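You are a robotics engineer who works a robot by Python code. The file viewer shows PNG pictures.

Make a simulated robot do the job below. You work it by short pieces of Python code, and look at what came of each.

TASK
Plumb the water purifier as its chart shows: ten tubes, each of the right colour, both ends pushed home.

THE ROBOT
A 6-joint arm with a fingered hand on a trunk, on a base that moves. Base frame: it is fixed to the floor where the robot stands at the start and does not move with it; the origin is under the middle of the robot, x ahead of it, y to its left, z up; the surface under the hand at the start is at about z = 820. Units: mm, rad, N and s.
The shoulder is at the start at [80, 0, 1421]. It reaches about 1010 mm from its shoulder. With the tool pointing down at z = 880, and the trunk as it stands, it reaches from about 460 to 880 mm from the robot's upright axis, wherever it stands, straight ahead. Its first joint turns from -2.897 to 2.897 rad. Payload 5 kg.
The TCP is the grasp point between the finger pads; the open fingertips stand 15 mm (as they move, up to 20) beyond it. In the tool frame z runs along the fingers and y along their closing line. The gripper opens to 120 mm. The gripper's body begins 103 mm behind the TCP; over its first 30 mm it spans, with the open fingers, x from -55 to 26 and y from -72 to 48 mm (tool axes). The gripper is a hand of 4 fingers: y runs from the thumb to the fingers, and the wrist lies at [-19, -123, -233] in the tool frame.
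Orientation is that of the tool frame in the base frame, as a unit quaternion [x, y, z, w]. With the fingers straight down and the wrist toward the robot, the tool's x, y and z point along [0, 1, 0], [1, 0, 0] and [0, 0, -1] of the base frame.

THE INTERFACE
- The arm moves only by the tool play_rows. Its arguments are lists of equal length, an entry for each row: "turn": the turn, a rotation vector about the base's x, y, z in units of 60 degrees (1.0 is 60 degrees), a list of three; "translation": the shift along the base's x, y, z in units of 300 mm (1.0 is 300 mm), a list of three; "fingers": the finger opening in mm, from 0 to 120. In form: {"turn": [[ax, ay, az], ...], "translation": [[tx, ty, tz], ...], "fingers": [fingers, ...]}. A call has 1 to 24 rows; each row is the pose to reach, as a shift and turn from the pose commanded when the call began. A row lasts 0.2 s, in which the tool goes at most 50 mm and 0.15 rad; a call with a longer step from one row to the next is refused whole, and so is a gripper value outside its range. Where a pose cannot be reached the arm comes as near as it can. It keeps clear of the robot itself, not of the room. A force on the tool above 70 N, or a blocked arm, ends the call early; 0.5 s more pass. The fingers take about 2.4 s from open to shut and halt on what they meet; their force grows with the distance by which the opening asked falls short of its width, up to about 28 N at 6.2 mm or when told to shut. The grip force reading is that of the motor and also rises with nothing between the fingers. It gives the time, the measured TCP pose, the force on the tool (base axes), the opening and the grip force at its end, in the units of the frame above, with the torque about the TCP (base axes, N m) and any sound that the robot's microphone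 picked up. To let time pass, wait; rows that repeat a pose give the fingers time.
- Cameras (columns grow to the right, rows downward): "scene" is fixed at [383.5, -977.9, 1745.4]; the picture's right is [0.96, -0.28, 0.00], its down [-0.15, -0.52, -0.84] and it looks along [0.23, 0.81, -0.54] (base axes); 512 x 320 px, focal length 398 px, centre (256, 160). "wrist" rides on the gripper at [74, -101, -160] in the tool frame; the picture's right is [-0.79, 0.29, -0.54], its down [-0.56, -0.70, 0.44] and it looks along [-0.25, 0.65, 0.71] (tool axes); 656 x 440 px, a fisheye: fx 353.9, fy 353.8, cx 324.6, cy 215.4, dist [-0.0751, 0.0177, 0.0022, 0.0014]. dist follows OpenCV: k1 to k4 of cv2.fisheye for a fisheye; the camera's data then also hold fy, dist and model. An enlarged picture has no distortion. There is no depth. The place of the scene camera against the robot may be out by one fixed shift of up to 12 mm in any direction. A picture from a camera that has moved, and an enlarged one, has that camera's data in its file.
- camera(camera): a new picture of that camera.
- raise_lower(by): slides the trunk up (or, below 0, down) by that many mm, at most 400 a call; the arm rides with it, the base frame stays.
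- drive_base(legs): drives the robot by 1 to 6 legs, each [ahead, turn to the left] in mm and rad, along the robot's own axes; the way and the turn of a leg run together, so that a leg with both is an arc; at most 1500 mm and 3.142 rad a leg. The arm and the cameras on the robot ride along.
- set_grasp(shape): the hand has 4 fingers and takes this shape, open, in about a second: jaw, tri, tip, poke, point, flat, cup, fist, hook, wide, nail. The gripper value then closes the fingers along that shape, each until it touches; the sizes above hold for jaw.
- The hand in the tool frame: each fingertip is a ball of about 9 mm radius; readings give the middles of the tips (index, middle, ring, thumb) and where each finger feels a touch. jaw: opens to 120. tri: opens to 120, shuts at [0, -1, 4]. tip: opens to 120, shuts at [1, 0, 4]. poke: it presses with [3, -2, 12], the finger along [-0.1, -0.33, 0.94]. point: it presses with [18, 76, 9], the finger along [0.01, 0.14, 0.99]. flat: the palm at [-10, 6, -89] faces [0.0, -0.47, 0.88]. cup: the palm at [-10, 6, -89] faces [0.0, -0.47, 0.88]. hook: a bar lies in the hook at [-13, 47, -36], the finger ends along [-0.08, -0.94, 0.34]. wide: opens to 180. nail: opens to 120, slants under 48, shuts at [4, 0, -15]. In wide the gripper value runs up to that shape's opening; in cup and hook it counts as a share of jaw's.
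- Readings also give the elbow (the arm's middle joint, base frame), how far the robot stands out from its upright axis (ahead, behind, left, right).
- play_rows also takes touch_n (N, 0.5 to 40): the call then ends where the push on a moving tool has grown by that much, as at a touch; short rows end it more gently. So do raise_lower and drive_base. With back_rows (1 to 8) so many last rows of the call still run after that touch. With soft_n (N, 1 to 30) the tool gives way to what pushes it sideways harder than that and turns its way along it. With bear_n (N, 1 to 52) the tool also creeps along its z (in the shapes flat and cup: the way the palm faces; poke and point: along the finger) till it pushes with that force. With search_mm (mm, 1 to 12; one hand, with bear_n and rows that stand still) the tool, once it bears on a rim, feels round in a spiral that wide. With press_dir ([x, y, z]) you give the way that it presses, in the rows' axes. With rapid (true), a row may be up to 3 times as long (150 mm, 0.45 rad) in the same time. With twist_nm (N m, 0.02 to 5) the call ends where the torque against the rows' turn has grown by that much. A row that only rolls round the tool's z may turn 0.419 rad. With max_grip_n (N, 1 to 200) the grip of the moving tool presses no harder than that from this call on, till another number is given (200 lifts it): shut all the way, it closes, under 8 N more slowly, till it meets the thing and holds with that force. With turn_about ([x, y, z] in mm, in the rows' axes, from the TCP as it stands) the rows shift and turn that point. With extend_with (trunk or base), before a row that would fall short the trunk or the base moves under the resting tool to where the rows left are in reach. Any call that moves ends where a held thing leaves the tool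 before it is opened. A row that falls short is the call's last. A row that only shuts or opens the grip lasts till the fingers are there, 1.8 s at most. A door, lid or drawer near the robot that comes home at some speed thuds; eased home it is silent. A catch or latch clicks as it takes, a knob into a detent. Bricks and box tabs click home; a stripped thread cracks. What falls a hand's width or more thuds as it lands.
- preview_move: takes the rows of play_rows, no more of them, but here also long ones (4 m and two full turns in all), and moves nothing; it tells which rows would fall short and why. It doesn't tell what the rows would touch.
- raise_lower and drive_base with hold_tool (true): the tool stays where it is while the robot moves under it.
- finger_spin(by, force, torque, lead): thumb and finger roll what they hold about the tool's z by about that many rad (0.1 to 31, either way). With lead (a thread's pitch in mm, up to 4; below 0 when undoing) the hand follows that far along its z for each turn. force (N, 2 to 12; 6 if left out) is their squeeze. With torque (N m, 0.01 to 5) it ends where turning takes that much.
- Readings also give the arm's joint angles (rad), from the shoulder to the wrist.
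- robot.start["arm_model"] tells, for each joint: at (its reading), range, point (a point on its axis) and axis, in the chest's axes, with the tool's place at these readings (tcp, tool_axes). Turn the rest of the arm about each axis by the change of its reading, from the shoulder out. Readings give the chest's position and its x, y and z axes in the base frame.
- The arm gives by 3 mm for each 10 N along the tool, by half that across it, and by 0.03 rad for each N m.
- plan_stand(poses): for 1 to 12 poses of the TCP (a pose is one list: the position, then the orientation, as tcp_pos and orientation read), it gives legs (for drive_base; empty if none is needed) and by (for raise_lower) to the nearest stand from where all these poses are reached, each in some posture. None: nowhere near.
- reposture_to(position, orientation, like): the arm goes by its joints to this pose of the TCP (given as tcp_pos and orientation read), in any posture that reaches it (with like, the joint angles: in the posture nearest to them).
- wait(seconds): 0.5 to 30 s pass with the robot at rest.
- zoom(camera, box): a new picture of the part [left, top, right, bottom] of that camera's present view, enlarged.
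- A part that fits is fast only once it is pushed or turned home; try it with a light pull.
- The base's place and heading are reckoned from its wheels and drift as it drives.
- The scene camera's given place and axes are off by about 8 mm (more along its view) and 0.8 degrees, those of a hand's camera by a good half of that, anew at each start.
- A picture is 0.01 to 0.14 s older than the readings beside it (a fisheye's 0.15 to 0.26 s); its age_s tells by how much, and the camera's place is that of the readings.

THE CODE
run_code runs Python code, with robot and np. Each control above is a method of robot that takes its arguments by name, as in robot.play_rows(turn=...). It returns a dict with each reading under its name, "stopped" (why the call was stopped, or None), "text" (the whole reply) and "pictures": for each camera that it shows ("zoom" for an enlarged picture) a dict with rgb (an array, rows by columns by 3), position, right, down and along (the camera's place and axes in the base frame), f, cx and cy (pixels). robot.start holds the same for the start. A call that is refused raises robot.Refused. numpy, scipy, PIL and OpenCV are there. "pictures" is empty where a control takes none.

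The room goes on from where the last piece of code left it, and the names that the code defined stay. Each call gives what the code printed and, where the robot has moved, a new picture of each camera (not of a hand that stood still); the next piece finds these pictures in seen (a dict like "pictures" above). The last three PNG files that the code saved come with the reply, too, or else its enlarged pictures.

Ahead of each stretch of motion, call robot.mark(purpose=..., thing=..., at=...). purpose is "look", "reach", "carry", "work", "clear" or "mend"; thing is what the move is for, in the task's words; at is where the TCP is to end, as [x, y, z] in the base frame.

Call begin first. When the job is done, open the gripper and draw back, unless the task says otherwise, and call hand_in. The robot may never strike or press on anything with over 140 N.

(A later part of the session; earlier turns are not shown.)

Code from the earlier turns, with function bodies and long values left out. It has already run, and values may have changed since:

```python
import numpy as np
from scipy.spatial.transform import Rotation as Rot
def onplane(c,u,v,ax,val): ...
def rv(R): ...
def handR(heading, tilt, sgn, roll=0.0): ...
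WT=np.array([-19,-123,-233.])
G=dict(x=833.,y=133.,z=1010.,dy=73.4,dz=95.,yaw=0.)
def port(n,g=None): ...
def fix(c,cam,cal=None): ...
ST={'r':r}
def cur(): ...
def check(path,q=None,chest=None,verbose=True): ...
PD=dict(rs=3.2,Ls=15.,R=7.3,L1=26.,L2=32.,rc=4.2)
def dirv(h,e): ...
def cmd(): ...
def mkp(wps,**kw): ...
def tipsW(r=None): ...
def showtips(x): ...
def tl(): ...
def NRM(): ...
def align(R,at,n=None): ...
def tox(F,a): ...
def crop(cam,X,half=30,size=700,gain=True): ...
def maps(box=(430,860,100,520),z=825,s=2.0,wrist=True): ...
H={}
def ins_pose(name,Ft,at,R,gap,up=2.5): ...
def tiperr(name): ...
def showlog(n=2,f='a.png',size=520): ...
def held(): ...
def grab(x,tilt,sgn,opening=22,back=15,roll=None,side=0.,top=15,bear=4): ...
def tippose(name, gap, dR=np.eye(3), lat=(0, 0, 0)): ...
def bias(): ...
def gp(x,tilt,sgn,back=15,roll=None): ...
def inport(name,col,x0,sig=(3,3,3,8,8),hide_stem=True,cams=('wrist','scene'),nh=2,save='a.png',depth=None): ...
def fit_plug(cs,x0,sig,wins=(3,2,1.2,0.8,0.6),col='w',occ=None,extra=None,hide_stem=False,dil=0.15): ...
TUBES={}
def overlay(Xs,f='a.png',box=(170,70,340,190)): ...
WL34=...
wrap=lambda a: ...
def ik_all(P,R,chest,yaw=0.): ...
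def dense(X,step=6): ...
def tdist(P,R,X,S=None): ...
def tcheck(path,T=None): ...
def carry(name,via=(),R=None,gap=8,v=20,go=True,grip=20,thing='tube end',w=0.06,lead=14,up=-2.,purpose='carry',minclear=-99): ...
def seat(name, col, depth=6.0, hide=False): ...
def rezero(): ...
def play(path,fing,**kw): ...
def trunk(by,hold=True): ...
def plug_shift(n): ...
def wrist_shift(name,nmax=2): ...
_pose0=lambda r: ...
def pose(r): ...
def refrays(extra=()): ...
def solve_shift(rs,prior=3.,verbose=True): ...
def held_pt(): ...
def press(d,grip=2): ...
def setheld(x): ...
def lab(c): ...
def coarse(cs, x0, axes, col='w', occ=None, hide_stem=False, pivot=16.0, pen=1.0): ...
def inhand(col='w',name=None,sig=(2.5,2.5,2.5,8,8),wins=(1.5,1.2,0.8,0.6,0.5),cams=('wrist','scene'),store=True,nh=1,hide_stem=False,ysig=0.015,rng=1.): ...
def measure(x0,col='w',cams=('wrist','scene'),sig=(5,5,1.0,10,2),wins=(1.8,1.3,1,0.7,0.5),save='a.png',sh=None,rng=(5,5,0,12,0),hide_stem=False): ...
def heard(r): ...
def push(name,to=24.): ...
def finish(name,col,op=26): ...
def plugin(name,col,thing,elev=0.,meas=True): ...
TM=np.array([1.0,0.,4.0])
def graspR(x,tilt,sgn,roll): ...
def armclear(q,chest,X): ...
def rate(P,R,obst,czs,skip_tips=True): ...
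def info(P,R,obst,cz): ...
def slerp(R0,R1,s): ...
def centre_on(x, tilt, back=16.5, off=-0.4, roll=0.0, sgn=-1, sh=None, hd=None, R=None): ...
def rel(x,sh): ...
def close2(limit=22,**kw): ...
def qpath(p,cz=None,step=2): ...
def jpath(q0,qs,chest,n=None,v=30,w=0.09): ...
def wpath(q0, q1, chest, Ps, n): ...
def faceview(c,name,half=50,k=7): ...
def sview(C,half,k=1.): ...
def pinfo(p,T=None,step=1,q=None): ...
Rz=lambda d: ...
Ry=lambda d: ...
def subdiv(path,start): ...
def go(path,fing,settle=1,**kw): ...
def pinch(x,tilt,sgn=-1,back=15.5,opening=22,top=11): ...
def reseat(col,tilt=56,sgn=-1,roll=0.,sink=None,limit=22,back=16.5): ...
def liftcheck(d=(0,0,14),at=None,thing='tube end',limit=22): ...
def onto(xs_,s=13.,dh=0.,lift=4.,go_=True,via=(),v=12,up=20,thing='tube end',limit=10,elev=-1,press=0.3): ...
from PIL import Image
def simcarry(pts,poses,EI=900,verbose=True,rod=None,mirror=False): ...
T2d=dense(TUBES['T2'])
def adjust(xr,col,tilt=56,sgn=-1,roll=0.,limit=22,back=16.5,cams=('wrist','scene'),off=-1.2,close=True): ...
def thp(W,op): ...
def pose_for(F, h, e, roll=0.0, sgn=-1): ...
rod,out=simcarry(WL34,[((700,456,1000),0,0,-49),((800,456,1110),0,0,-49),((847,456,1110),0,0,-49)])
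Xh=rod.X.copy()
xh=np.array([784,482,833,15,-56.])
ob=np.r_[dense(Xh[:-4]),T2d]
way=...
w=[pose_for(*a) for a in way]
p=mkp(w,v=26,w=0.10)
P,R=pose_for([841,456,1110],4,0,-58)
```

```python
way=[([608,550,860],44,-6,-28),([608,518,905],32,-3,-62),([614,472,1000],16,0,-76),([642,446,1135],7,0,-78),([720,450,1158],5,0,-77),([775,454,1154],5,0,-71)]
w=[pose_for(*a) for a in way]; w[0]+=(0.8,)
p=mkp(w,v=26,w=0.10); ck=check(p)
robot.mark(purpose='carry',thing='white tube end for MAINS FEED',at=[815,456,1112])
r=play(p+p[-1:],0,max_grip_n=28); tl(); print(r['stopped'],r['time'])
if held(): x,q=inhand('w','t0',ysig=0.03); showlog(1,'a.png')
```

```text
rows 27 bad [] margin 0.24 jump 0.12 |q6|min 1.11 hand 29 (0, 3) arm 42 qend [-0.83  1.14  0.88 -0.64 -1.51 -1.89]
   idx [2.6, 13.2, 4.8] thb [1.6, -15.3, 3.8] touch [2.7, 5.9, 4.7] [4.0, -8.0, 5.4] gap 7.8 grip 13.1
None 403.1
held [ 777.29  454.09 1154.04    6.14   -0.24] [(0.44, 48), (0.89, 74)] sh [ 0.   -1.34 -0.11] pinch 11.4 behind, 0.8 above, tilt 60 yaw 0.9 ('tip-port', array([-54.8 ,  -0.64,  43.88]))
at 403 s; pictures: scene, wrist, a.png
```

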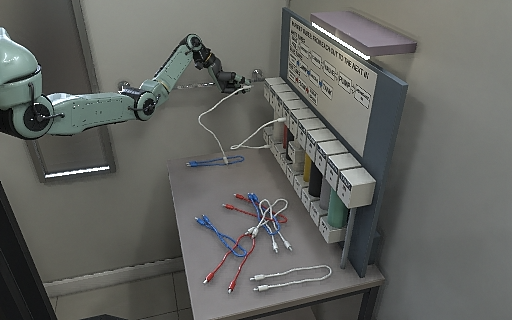

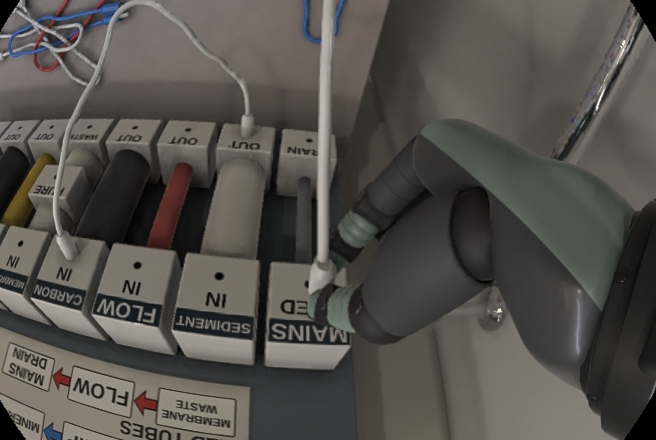

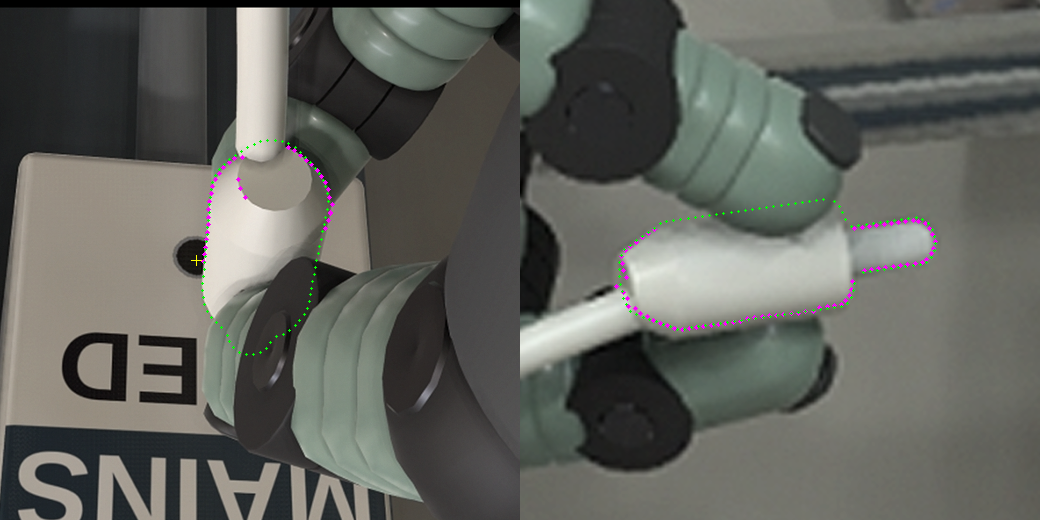

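```python
way=[([800,455,1146],5,0,-69),([816,455,1114],4.5,0,-65),([825,455,1110],4.5,0,-64)]
w=[pose_for(*a) for a in way]; w[-1]+=(0.5,)
p=mkp(w,v=16,w=0.06); ck=check(p)
r=play(p+p[-1:]*2,0); tl(); print(r['stopped'],r['time'])
if held(): x,q=inhand('w','t0',ysig=0.03); showlog(1,'a.png')
Image.fromarray(sview([740,450,960],200)).save('c.png')
```

```text
rows 7 bad [] margin 0.51 jump 0.07 |q6|min 1.28 hand 42 (6, 0) arm 83 qend [-0.76  1.22  0.6  -0.58 -1.28 -1.72]
   idx [3.4, 6.9, 5.8] thb [0.4, -10.1, 3.9] touch None None gap 0.0 grip 7.1
stopped in row 9: the held thing left the tool; the commanded pose is now the measured one 408.5
at 409 s; pictures: scene, wrist, c.png
```

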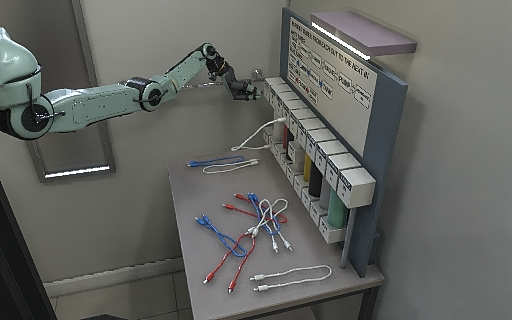

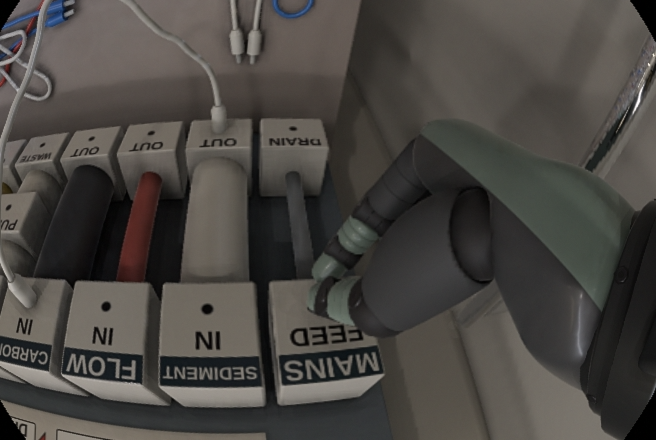

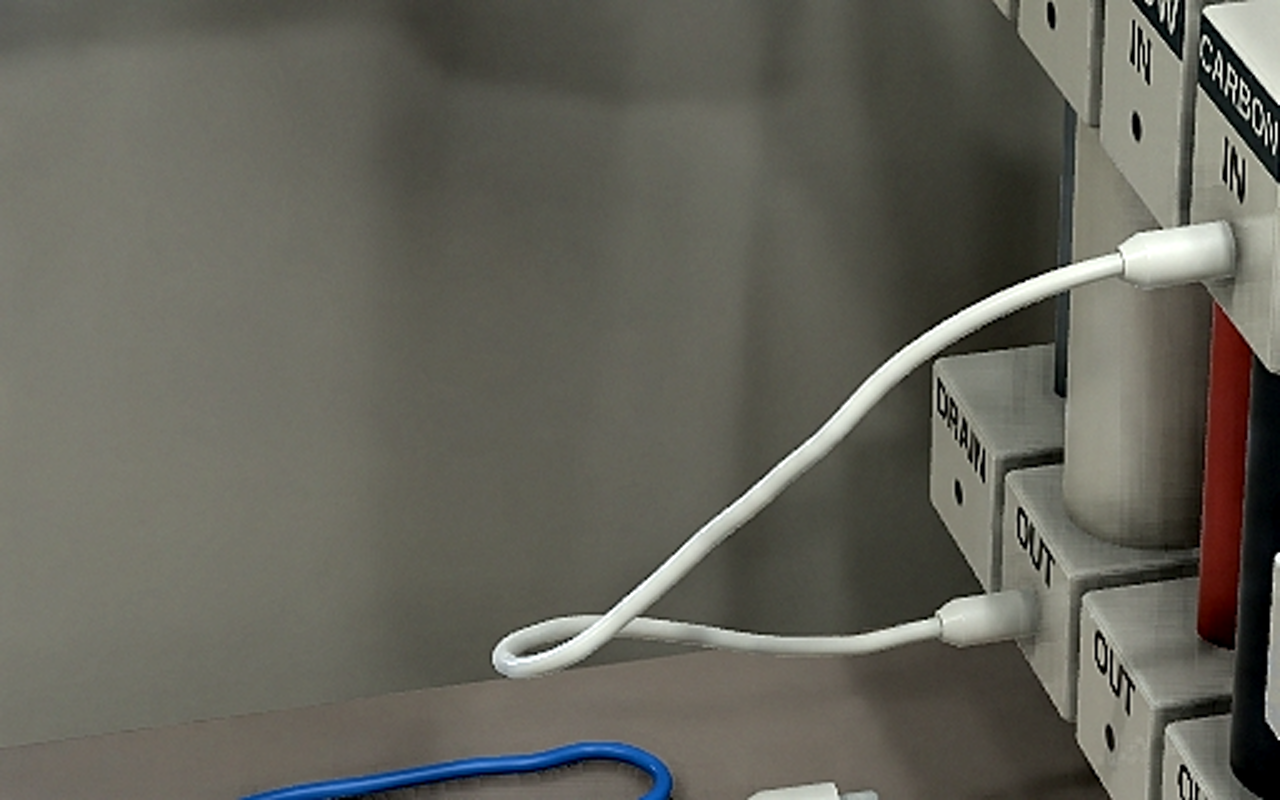

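```python
print(ST['r']['text'][:700]); print('tip was at',tiperr('t0'))
rezero()
c=fix(robot.camera(camera='wrist')['pictures']['wrist'],'wrist')
for uv in ((238,53),(255,53)): print(onplane(c,*uv,2,827.3))
maps((480,860,280,540),826,2.5,wrist=True)
```

```text
time: 408.5
tcp_pos: [808.7, 457.0, 1111.3]
orientation: [-0.286, 0.721, -0.449, 0.444]
wrist_force: [0.0, 0.5, 0.0]
mean force: [0.09, 0.01, 0.11]
ft_torque: [0.0, 0.0, 0.0]
finger_gap: 0.0
grasp_force: 7.1
shape: tip
fingertips: [[3.4, 6.9, 5.8], [-10.9, -4.9, -55.8], [-33.0, -8.3, -65.9], [0.4, -10.1, 3.9]]
joint angles: [-0.766, 1.234, 0.0, 0.569, -0.586, -1.269, -1.705]
elbow: [361.9, 274.0, 1237.0]
joints allow a turn about the tool's z of: [2.269, 0.0]
trunk travel left (down, up): [-615.0, 225.0]
robot x, y, heading: [0.0, -2.3, -0.003]
stands out: [829.0, 296.0, 568.0, 338.0]
chest position: [-0.1, 0.8, 1335.3]
chest axes: [[1.0, 0.0, 0.0], [0.0, 1.0, -0.0002], [0.0, 0.0002, 1.0]]
h
tip was at [-8.65 -1.09  0.24]
[790.81 393.7  827.3 ]
[790.95 413.48 827.3 ]
at 409 s; pictures: map.png
```

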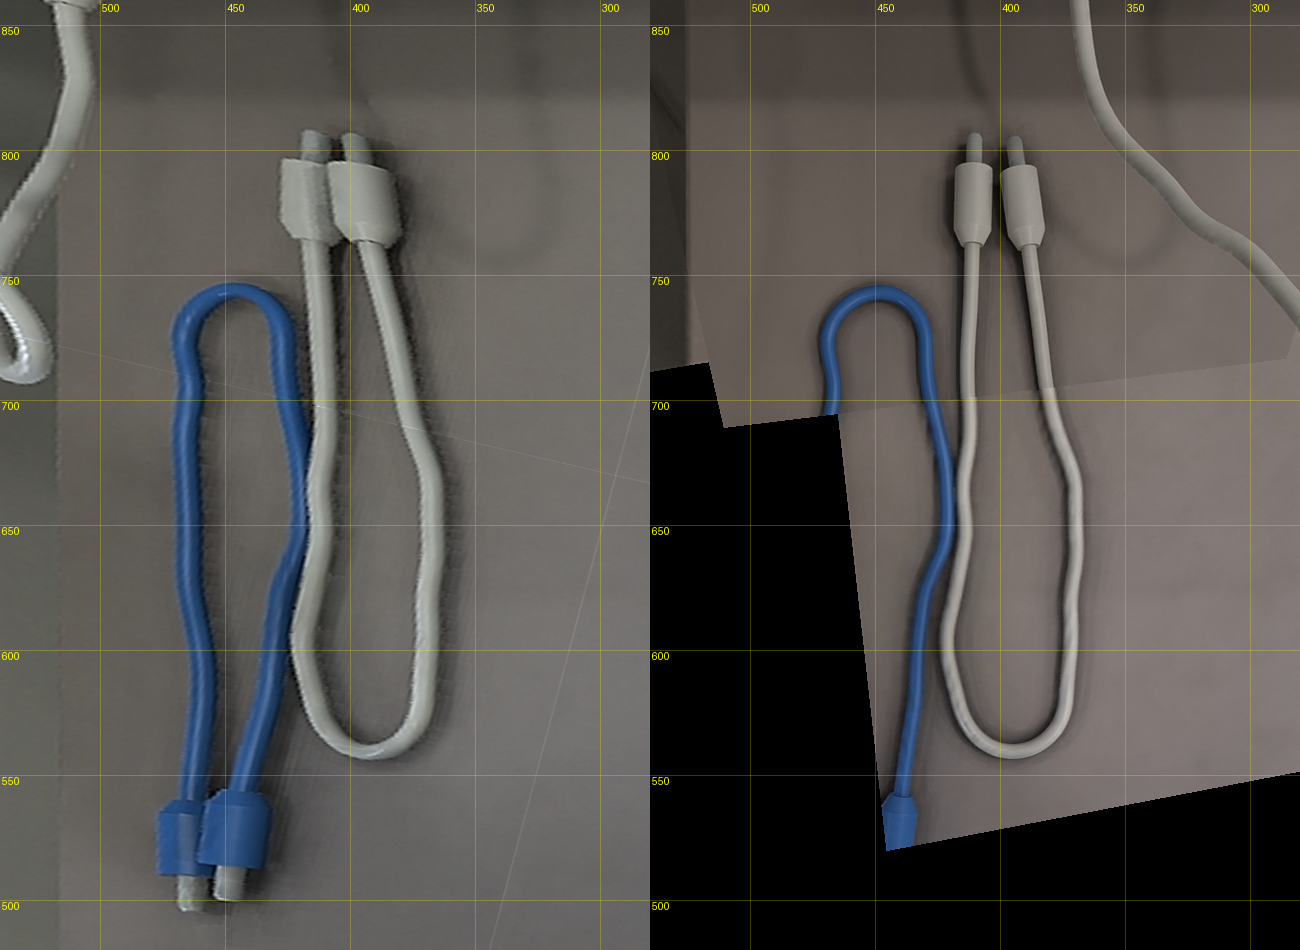

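```python
sh=solve_shift(refrays())
xa=measure([794,393,827.3,8,0],'w',sig=(4,4,0.7,10,1.5),rng=(4,4,0,8,0),sh=sh,save='a.png')
xb=measure([795,411,827.3,-1,0],'w',sig=(4,4,0.7,10,1.5),rng=(4,4,0,8,0),sh=sh,save='b.png')
TUBES['BL']=np.array([(500,446,827),(540,441,827),(600,435,824),(650,421,824),(700,426,824),(735,432,824),(744,450,824),(725,469,824),(650,466,824),(600,458,824),(540,462,827),(497,463,827)],float)
def idxp(W,op,R): return np.array(W,float)-R@np.array([1.7,op/2+9.3,4.8])-bias()
R=handR(6,55,-1,2); Pc,Rc=cmd()
p=mkp([(Pc+[-70,-20,-15],slerp(Rc,R,0.15)),(np.array([690,415,960.]),slerp(Rc,R,0.7)),(idxp([725,399,880],21,R),R),(idxp([742,399,848],21,R),R,0.5)],v=38,w=0.12); check(p); tcheck(p); pinfo(p,step=2)
```

```text
shift [ 0.99 -0.05  0.52] sd [0.66 0.31 0.57] [('t1', 0.2), ('t2', 0.2), ('b0', 0.2), ('b1', 0.7), ('b2', 0.2)]
plug [791.28 393.   828.13   7.94   0.61] [(0.95, 130), (0.96, 103)] sd [0.04 0.03 0.05 0.12 0.17]
plug [792.37 410.63 828.2   -1.32   0.28] [(0.94, 127), (0.7, 107)] sd [0.05 0.04 0.06 0.13 0.18]
rows 14 bad [] margin 0.52 jump 0.27 |q6|min 0.73 hand 28 (13, 0) arm 101 qend [-0.44  0.43  1.29  0.58 -0.73 -1.79]
  tubes: ['T2 -11 (row 13, ball 13, [658. 287. 977.])', 'BL 25 (row 13, ball 0, [719. 429. 824.])']
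0  [ 798.  454. 1109.] [-0.77  1.16  0.73 -0.56 -1.33 -1.74] arm 101 env 36 
2  [ 743.  438. 1090.] [-0.77  0.92  1.21 -0.43 -1.49 -1.76] arm 140 env 69 
4  [ 719.  428. 1042.] [-0.73  0.76  1.42 -0.26 -1.44 -1.66] arm 162 env 89 
6  [701. 420. 992.] [-0.68  0.6   1.55 -0.08 -1.3  -1.56] arm 188 env 119 
8  [699. 406. 940.] [-0.59  0.47  1.58  0.14 -1.09 -1.54] arm 165 env 104 
10  [722. 383. 890.] [-0.47  0.41  1.46  0.44 -0.86 -1.66] arm 132 env 57 T2 11
12  [738. 379. 857.] [-0.44  0.43  1.32  0.57 -0.75 -1.78] arm 116 env 25 T2 -10 BL 29
13  [741. 379. 851.] [-0.44  0.43  1.29  0.58 -0.73 -1.79] arm 115 env 19 T2 -11 BL 25
at 409 s; pictures: a.png, b.png
```

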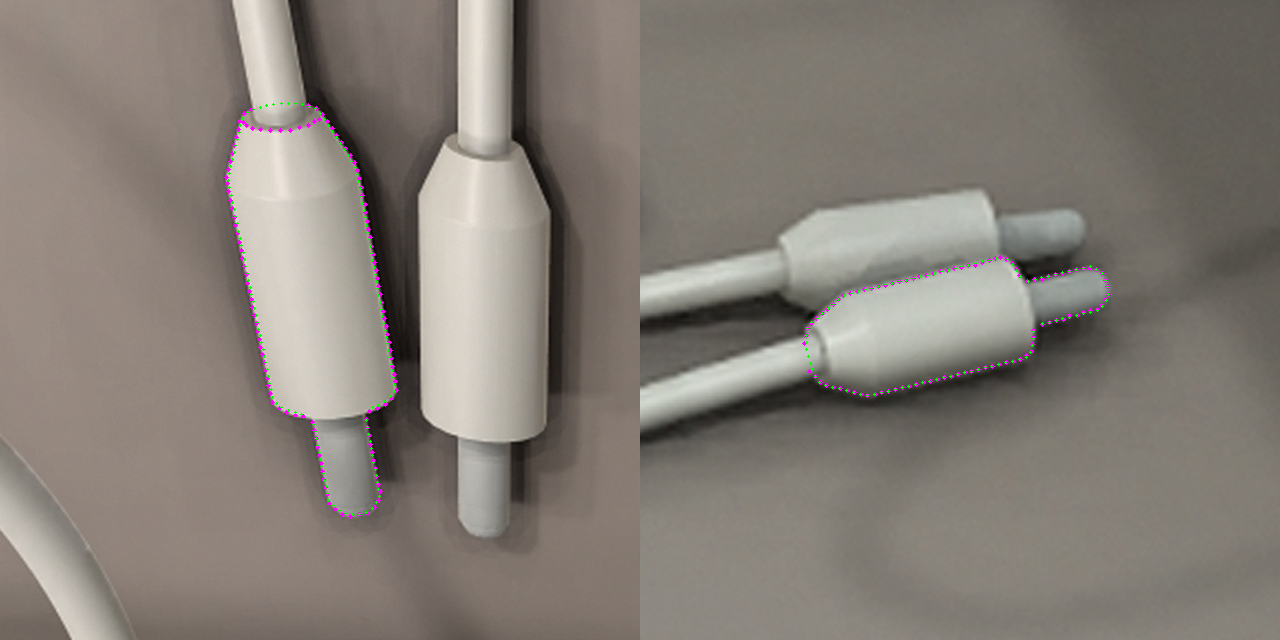

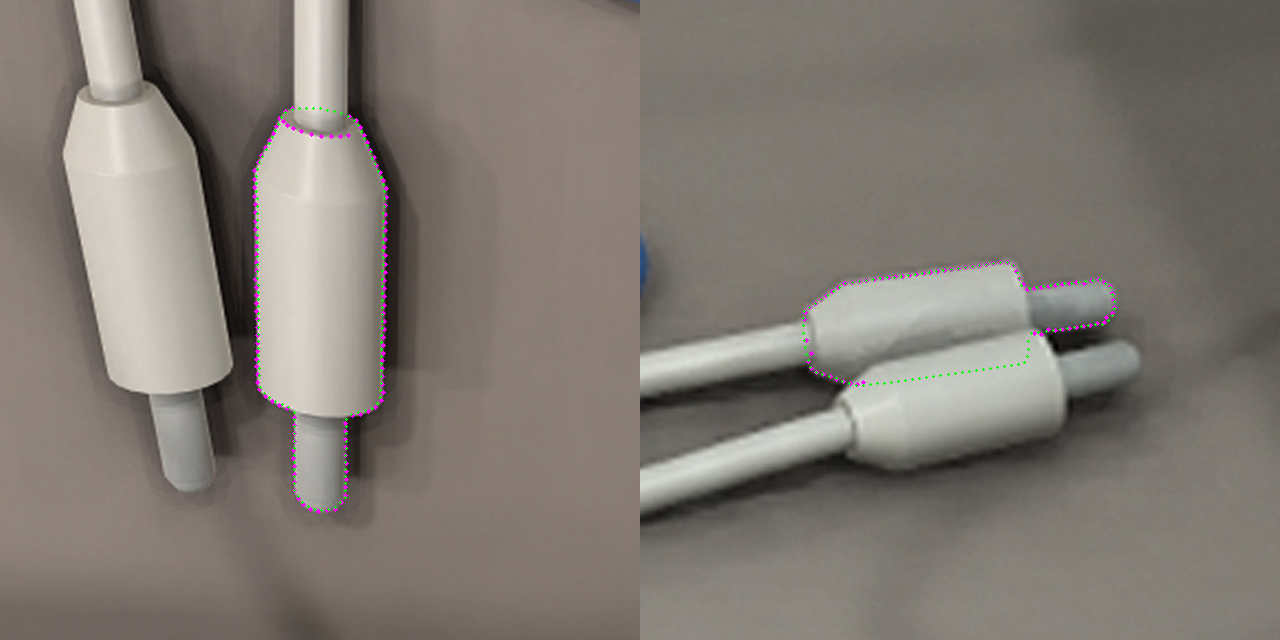

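```python
R=handR(6,56,-1,2)
p=mkp([(Pc+[-70,-20,-15],slerp(Rc,R,0.15)),(np.array([680,415,960.]),slerp(Rc,R,0.7)),(idxp([695,399,862],21,R),R),(idxp([738,399,840],21,R),R,0.45)],v=36,w=0.115); check(p); tcheck(p)
robot.mark(purpose='mend',thing='fallen white tube: its right-hand end',at=[776,391,834])
r=play(p+p[-1:],21,max_grip_n=5); tl(); print(tipsW(),r['wrist_force'],bias())
Image.fromarray(np.hstack([crop('wrist',np.array([750,399,828.]),50),crop('scene',np.array([750,399,828.]),50)])).save('c.png')
```

```text
rows 16 bad [] margin 0.52 jump 0.25 |q6|min 0.70 hand 20 (15, 0) arm 101 qend [-0.44  0.41  1.29  0.6  -0.7  -1.82]
  tubes: ['T2 -0 (row 15, ball 13, [658. 287. 977.])', 'BL 17 (row 15, ball 0, [719. 429. 824.])']
   idx [1.6, 19.3, 5.5] thb [-0.1, -20.6, 3.2] touch None None gap 21.9 grip 0.1
[[739.88 396.51 839.81]
 [743.15 356.67 841.21]] [0.2, 0.6, -0.4] [ 1.23 -2.06  0.2 ]
at 413 s; pictures: scene, wrist, c.png
```

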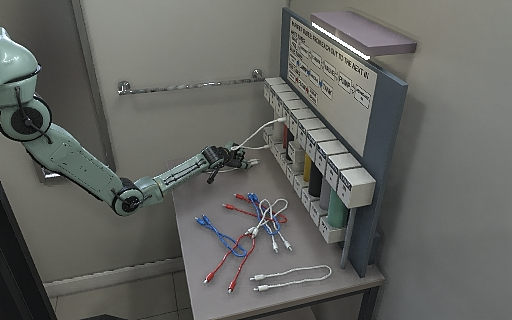

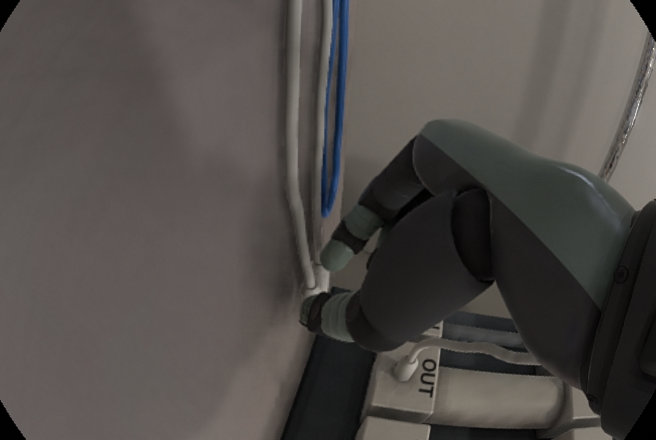

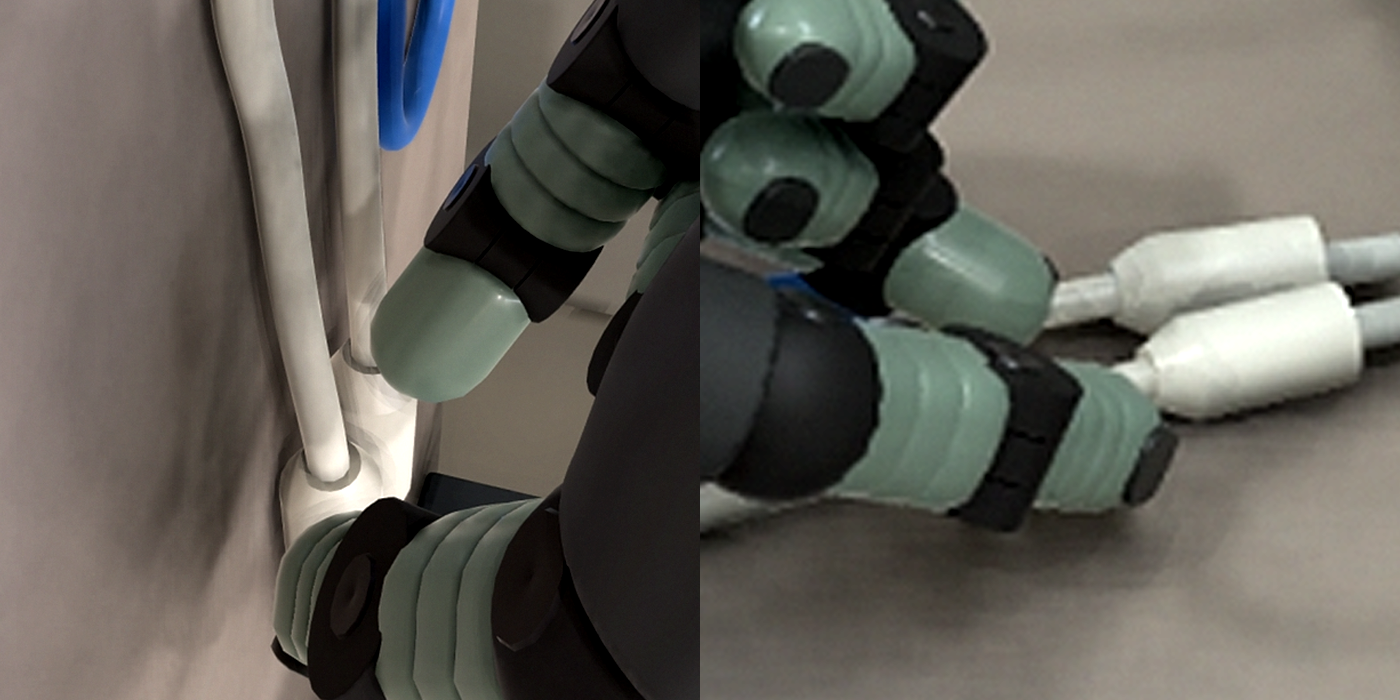

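```python
p=[(idxp(W,21,R),R) for W in ((742,398.5,836.5),(745,399,833),(747,400,831))]
r=play(p,21,touch_n=2.5); print(r['stopped'],tipsW(),r['wrist_force'])
W=[((750,404,831.2),26),((754,411,831.2),33),((759,419,831.2),41),((765,426,831.2),46),((771,431,831.2),48),((774,433,831.2),48),((774,433,831.2),48)]
r=play([(idxp(w,o,R),R) for w,o in W],[o for w,o in W]); print(r['stopped'],tipsW(),r['wrist_force']); tl()
xa=measure(xa,'w',sig=(4,4,0.7,10,1.5),rng=(4,4,0,8,0),save='a.png')
Image.fromarray(np.hstack([crop('wrist',np.array([775,410,828.]),60),crop('scene',np.array([775,410,828.]),60)])).save('c.png')
```

```text
None [[746.29 401.11 830.32]
 [749.55 361.27 831.72]] [0.3, 1.0, -0.2]
None [[774.94 435.33 832.38]
 [780.89 368.97 831.67]] [-0.2, 0.4, 0.7]
   idx [0.6, 33.7, 4.3] thb [0.0, -32.9, 2.6] touch None None gap 47.1 grip 0.0
plug [790.85 393.81 827.48   4.6    1.61] [(0.35, 74), (0.47, 45)] sd [0.36 0.32 0.16 0.6  0.55]
at 415 s; pictures: scene, wrist, a.png, c.png
```

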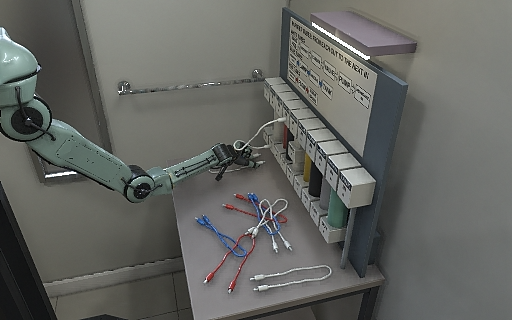

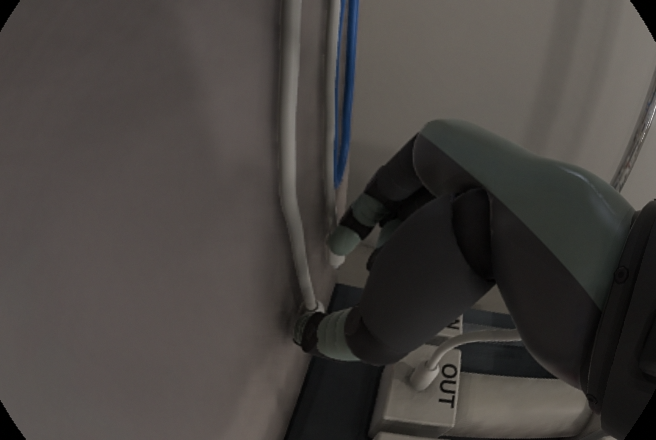

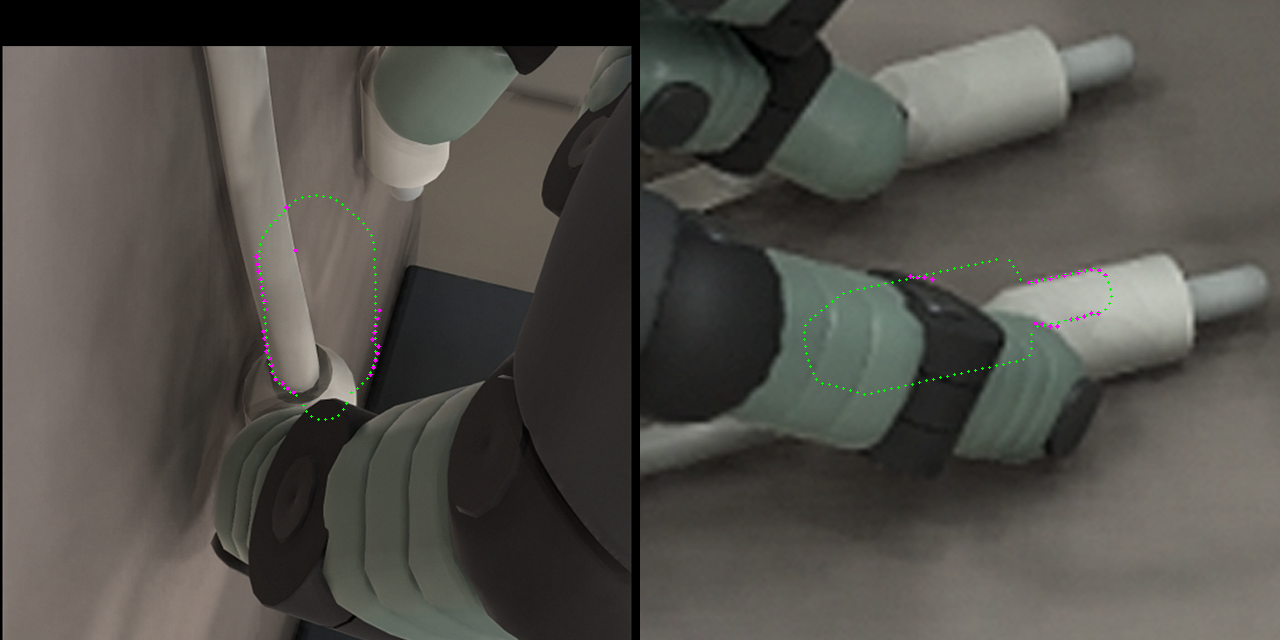

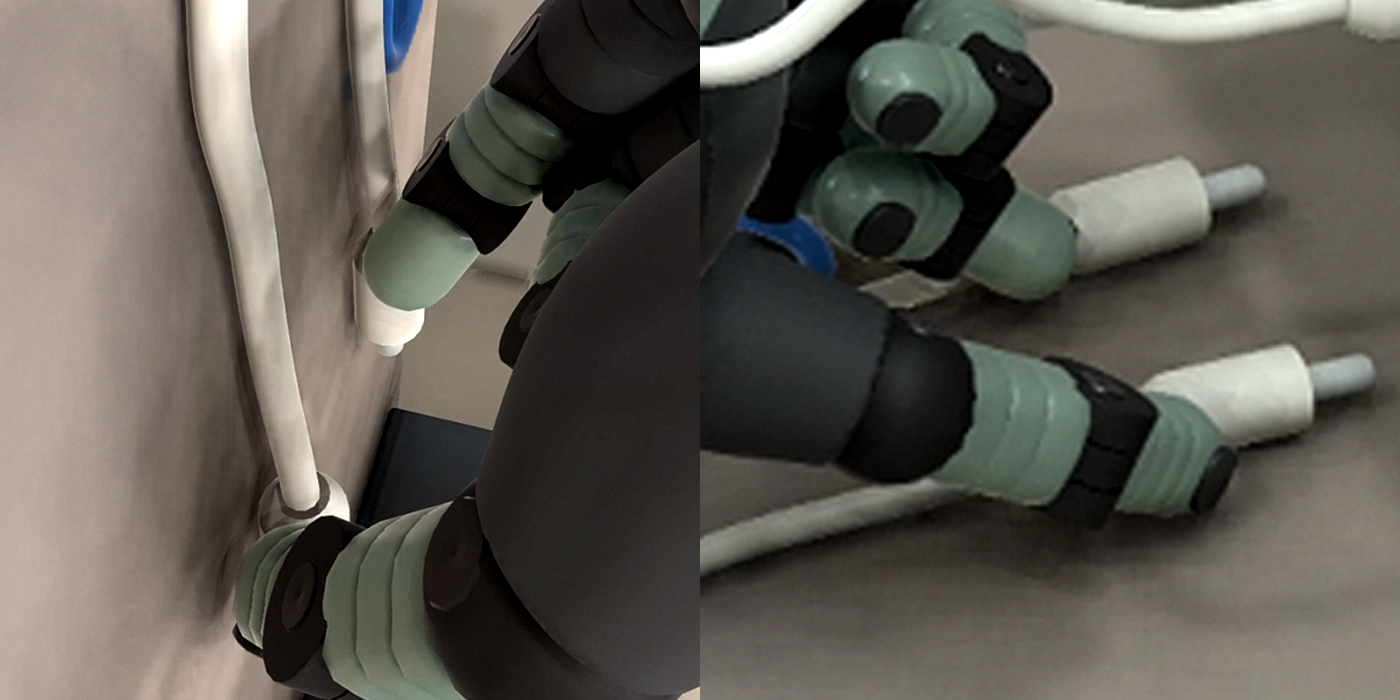

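```python
xa=measure([813,394,827.3,6,0],'w',sig=(4,4,0.7,10,1.5),rng=(6,6,0,8,0),save='a.png')
for t in (58,60,62):
    P,R=gp(xa,t,-1,16.5); print(t,P,info(P+bias()+[0,0,3],R,T2d,1335))
```

```text
plug [813.03 390.52 826.5    9.44  -0.18] [(0.55, 31), (1.0, 77)] sd [0.14 0.36 0.24 0.63 0.49]
58 [792.59 388.31 829.28] env 1(17) tube -16(15) 0.84 [ 0.95  0.87 -0.62 -2.17] | 0.59 [ 0.95 -2.27  0.62  0.97] arm 93/-3
60 [792.5  388.29 829.16] env 1(17) tube -10(15) 0.78 [ 0.95  0.91 -0.59 -2.22] | 0.63 [ 0.95 -2.24  0.59  0.92] arm 86/3
62 [792.41 388.28 829.04] env -1(18) tube -4(15) 0.72 [ 0.95  0.95 -0.56 -2.29] | 0.67 [ 0.95 -2.19  0.56  0.86] arm 79/9
at 415 s; pictures: a.png
```

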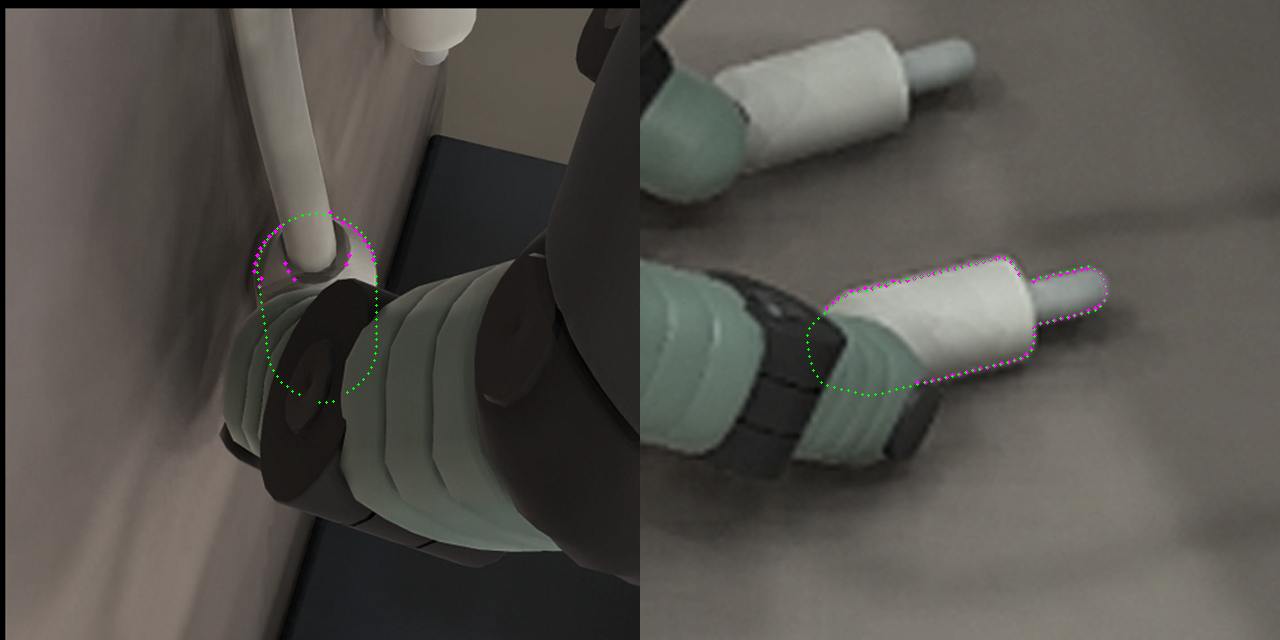

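```python
xa[2]=827.3; xa[1]-=0.7
Pg,Rg=gp(xa,59.5,-1,17,roll=1); Pc,Rc=cmd()
p=mkp([(Pg+[0,-0.5,5.5],Rg)],v=8,w=0.05); ops=np.r_[np.linspace(44,23,len(p)),22]
r=play(p+p[-1:],list(ops)); print(tipsW(),r['wrist_force']); showtips(xa)
ok=grab(xa,59.5,-1,22,back=17,roll=1,top=3); print(ok)
rezero(); x,q=inhand('w'); showlog(1,'a.png')
```

```text
[[790.34 404.39 833.22]
 [797.34 368.32 833.93]] [0.5, 0.5, -0.4]
  tips (fwd,left,up) [-20.01  18.09   5.86 -19.03 -18.63   6.57] touch [None, None]
down stopped in row 4: [793.5, 385.5, 832.4] [0.1, -1.5, 1.8]
  tips (fwd,left,up) [-16.12  18.6    2.38 -18.29 -22.63   3.34] touch [array([-10.12,  21.52,  -7.69]), None]
  tips (fwd,left,up) [-16.2   14.26   1.29 -17.13 -14.41   3.47] touch [array([-13.18,  11.26,  -2.74]), array([-16.69,  -7.38,   2.23])]
   idx [2.1, 13.8, 5.5] thb [0.1, -14.8, 3.2] touch [4.0, 10.7, 10.1] [1.1, -7.8, 4.3] gap 7.9 grip 5.1
pinch [-16.45  -0.09   2.84]
True
held [811.96 391.25 826.58   8.73  -3.  ] [(0.74, 50), (0.93, 43)] sh [0. 0. 0.] pinch 16.1 behind, 2.4 above, tilt 62 yaw -0.9
at 420 s; pictures: scene, wrist, a.png
```

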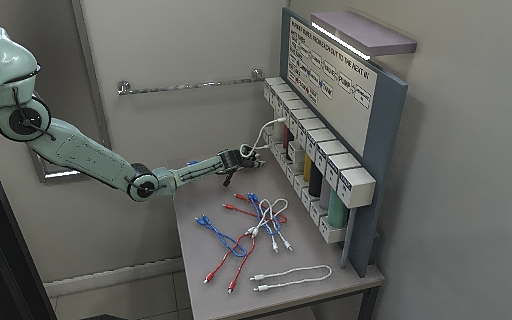

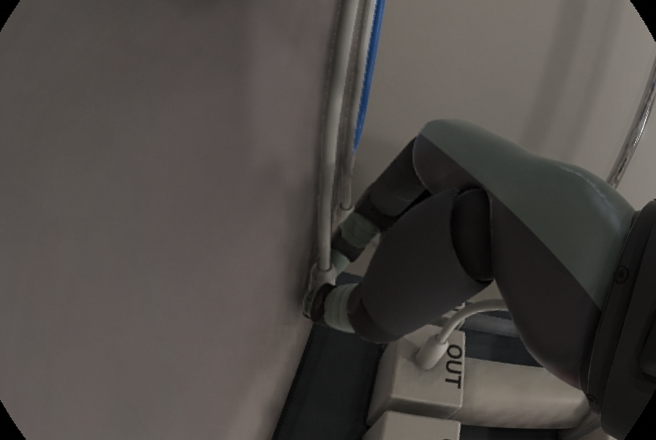

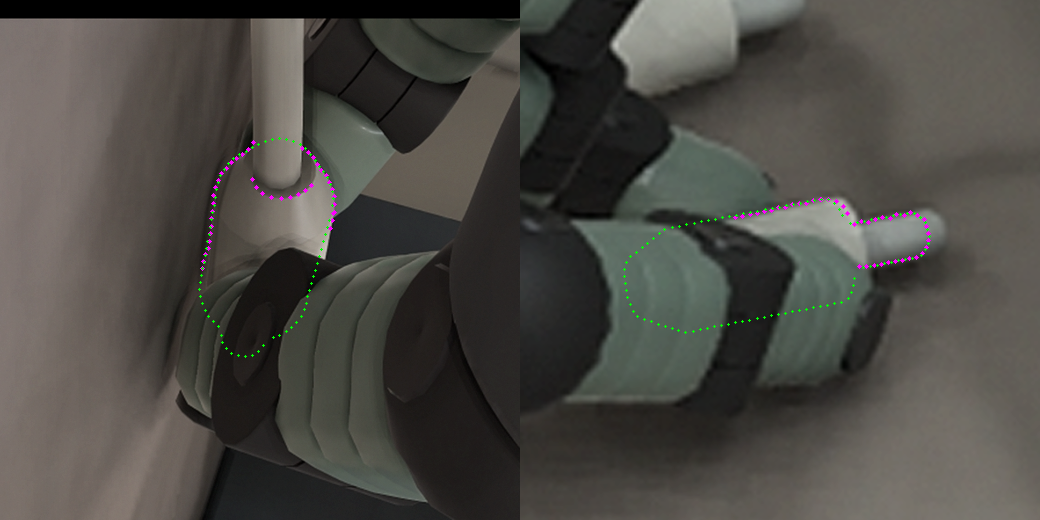

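```python
setheld([813.3,391.2,827.0,8.7,-1.5]); TB=dict(T2=TUBES['T2'])
way=[([808,391,842],8,-1,0),([735,396,850],6,0,-14),([705,398,875],5,0,-48),([700,398,915],4,0,-76),([705,396,1000],3,0,-86),([735,390,1100],3,0,-86),([790,383,1113],3,0,-83),([812,380,1111],3.5,0,-81),([825,379,1110.5],3.5,0,-80)]
w=[pose_for(*a) for a in way]; w[0]+=(0.5,); w[-1]+=(0.5,)
p=mkp(w,v=30,w=0.11); ck=check(p); tcheck(p,TB); pinfo(p,TB,step=3)
for ro in (-80,-76,-72):
    P,R=pose_for([841,379,1110],3,0,ro); print(ro,np.linalg.norm(P+R@WT-[80,0,1335]),info(P,R,T2d,1335))
```

```text
rows 25 bad [] margin 0.37 jump 0.21 |q6|min 0.61 hand 9 (0, 16) arm 42 qend [-0.74  1.08  0.84 -0.71 -1.46 -1.98]
  tubes: ['T2 -21 (row 1, ball 14, [656. 276. 981.])']
0  [792. 387. 837.] [-0.4   0.57  0.98  0.84 -0.61 -2.17] arm 94 env 6 T2 -15
3  [729. 393. 854.] [-0.53  0.43  1.34  0.29 -0.76 -1.76] arm 121 env 18 T2 22
6  [700. 397. 867.] [-0.66  0.45  1.41 -0.1  -0.99 -1.64] arm 144 env 22 
9  [685. 399. 882.] [-0.77  0.52  1.34 -0.39 -1.19 -1.65] arm 157 env 27 
12  [681. 401. 906.] [-0.85  0.63  1.17 -0.63 -1.34 -1.71] arm 95 env 40 
15  [682. 401. 969.] [-0.89  0.75  1.08 -0.79 -1.5  -1.83] arm 49 env 43 
18  [ 701.  397. 1056.] [-0.88  0.85  1.11 -0.83 -1.62 -1.98] arm 55 env 48 
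21  [ 755.  389. 1111.] [-0.8   0.99  1.01 -0.78 -1.58 -2.02] arm 102 env 79 
24  [ 804.  383. 1113.] [-0.74  1.08  0.84 -0.71 -1.46 -1.98] arm 120 env 30 
-80 727.3033994311943 env 14(17) tube 136(1) 0.61 [ 0.71 -0.71 -1.4  -1.94] | 0.43 [0.71 2.43 1.4  1.2 ] arm 118/257
-76 720.0361935565896 env 14(17) tube 139(1) 0.60 [ 0.78 -0.66 -1.41 -1.94] | 0.38 [0.78 2.49 1.41 1.2 ] arm 131/253
-72 712.7026806683931 env 14(17) tube 142(1) 0.59 [ 0.85 -0.6  -1.42 -1.93] | 0.32 [0.85 2.54 1.42 1.21] arm 144/250
at 420 s; pictures: none, as the robot has not moved
```

```python
way=[([806,391,839],8,-1,0),([735,396,848],6,0,-14),([705,398,875],5,0,-48),([700,398,915],4,0,-78),([705,396,1000],3,0,-87),([735,390,1100],3,0,-87),([790,383,1113],2,0,-86),([812,380,1111],2,0,-85),([825,379,1110.5],2,0,-85)]
w=[pose_for(*a) for a in way]; w[0]+=(0.5,); w[-1]+=(0.5,)
p=mkp(w,v=30,w=0.11); ck=check(p)
robot.mark(purpose='carry',thing='white tube end for SEDIMENT IN',at=p[-1][0].round().tolist())
r=play(p+p[-1:],0,max_grip_n=18); tl(); print(r['stopped'],r['time'])
if held(): x,q=inhand('w','t1',ysig=0.05); showlog(1,'a.png')
```

```text
rows 26 bad [] margin 0.37 jump 0.21 |q6|min 0.61 hand 8 (0, 16) arm 39 qend [-0.75  1.14  0.69 -0.79 -1.44 -1.94]
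   idx [2.4, 12.1, 5.2] thb [-1.0, -14.8, 3.9] touch [3.3, 5.9, 6.4] [1.9, -7.7, 4.7] gap 6.9 grip 7.9
None 426.5
held [ 824.08  376.79 1110.29    3.62    5.1 ] [(0.77, 53), (0.93, 90)] sh [0.   0.58 2.41] pinch 16.4 behind, 3.9 above, tilt 58 yaw -5.6 ('tip-port', array([-8.34, -1.55,  1.41]))
at 427 s; pictures: scene, wrist, a.png
```

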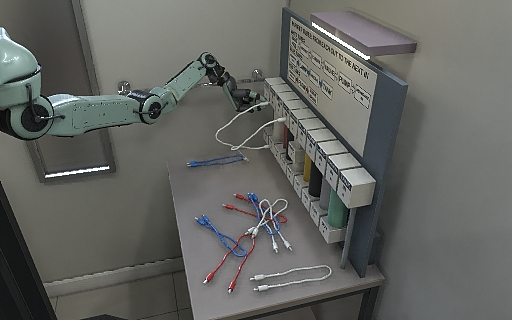

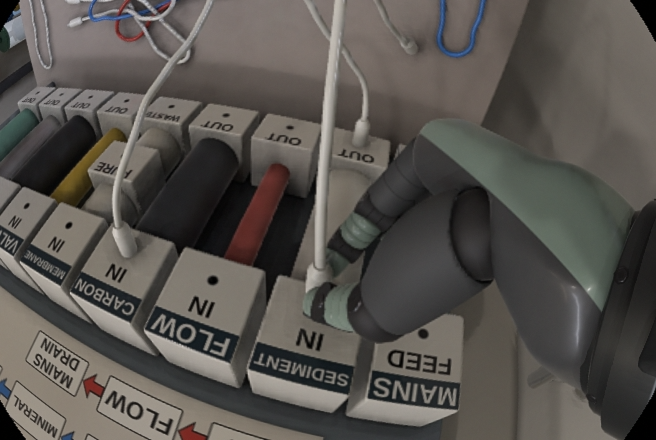

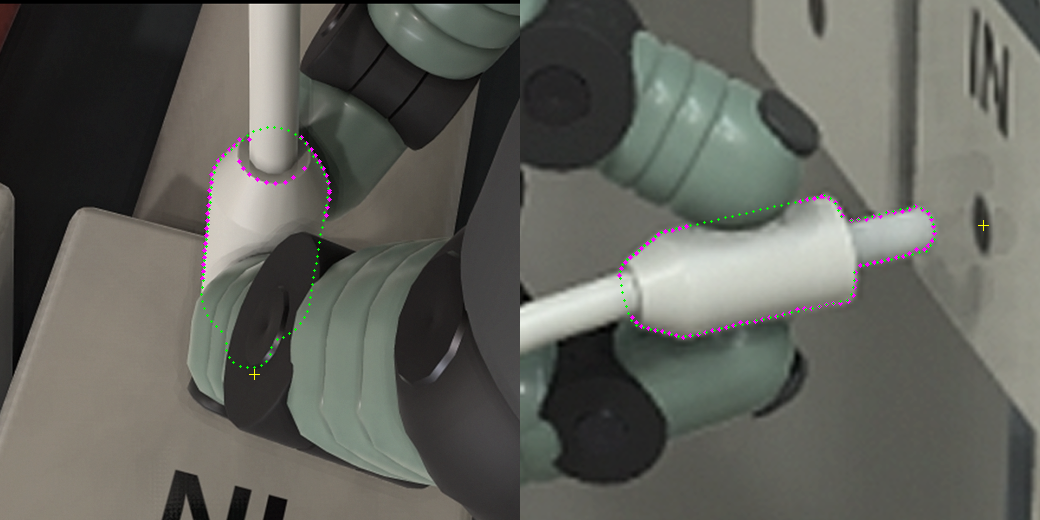

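```python
def feed2(name,thing,elev=1.5,to=(1,-0.5,-2,-4,-6,-8,-9,-9),**kw):
    g0=-(H['x'][:3]+PD['Ls']*dirv(*H['x'][3:])-port(name))[0]
    robot.mark(purpose='work',thing=thing,at=(tippose(name,-13.8)[0]+H['b']).round().tolist())
    pre=[g for g in (12,9,6,4,2.5) if g<g0-0.5]; gs=pre+list(to)
    p=[]; Pc,Rc=cmd(); Rt=H['dR']@Rc; e0=Pc+H['b']+Rt@(H['Ft']+PD['Ls']*H['at'])-port(name); v=rv(align(Rt,H['at'],dirv(np.degrees(G['yaw']),elev))@Rt.T); m=max(1,len(pre))
    for i,g in enumerate(gs):
        s=min(1,(i+1)/m); p.append(tippose(name,g,Rot.from_rotvec(s*v).as_matrix(),(e0-(e0@NRM())*NRM())*(1-s)))
    r=play(p,0,**kw); e=cur()[0]-cmd()[0]-H['b']; print(' fed: lag',e,'F',r['wrist_force'],r['stopped'],heard(r),r['time']); tl(); return r
r=feed2('t1','white tube end into SEDIMENT IN')
x,sh=inport('t1','w',tox(port('t1')-7*NRM(),NRM())); rel(x,sh)
```

```text
FELL SHORT: ['out of reach, approached as far as the arm can: row 4 (row 4: the arm is stretched; short by 3.0 mm and 0.0 rad)']
 fed: lag [0. 0. 0.] F [-0.5, 0.5, 0.4] short [] 427.8
   idx [2.3, 11.9, 5.6] thb [-0.2, -14.9, 3.1] touch [4.0, 6.0, 6.0] [3.1, -8.4, 5.4] gap 7.0 grip 8.1
inport [ 829.36  378.3  1110.26    2.8     1.16] [(0.64, 53, 0.12), (0.9, 68, -0.01)] sd [0.08 0.18 0.11 0.44 0.28] sh [ 0.   -0.04  1.8 ] depth -3.0
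  tips: 17.1 behind, -1.1 to +y, 5.6 above; tilt 56 yaw -5
at 428 s; pictures: scene, wrist, a.png
```

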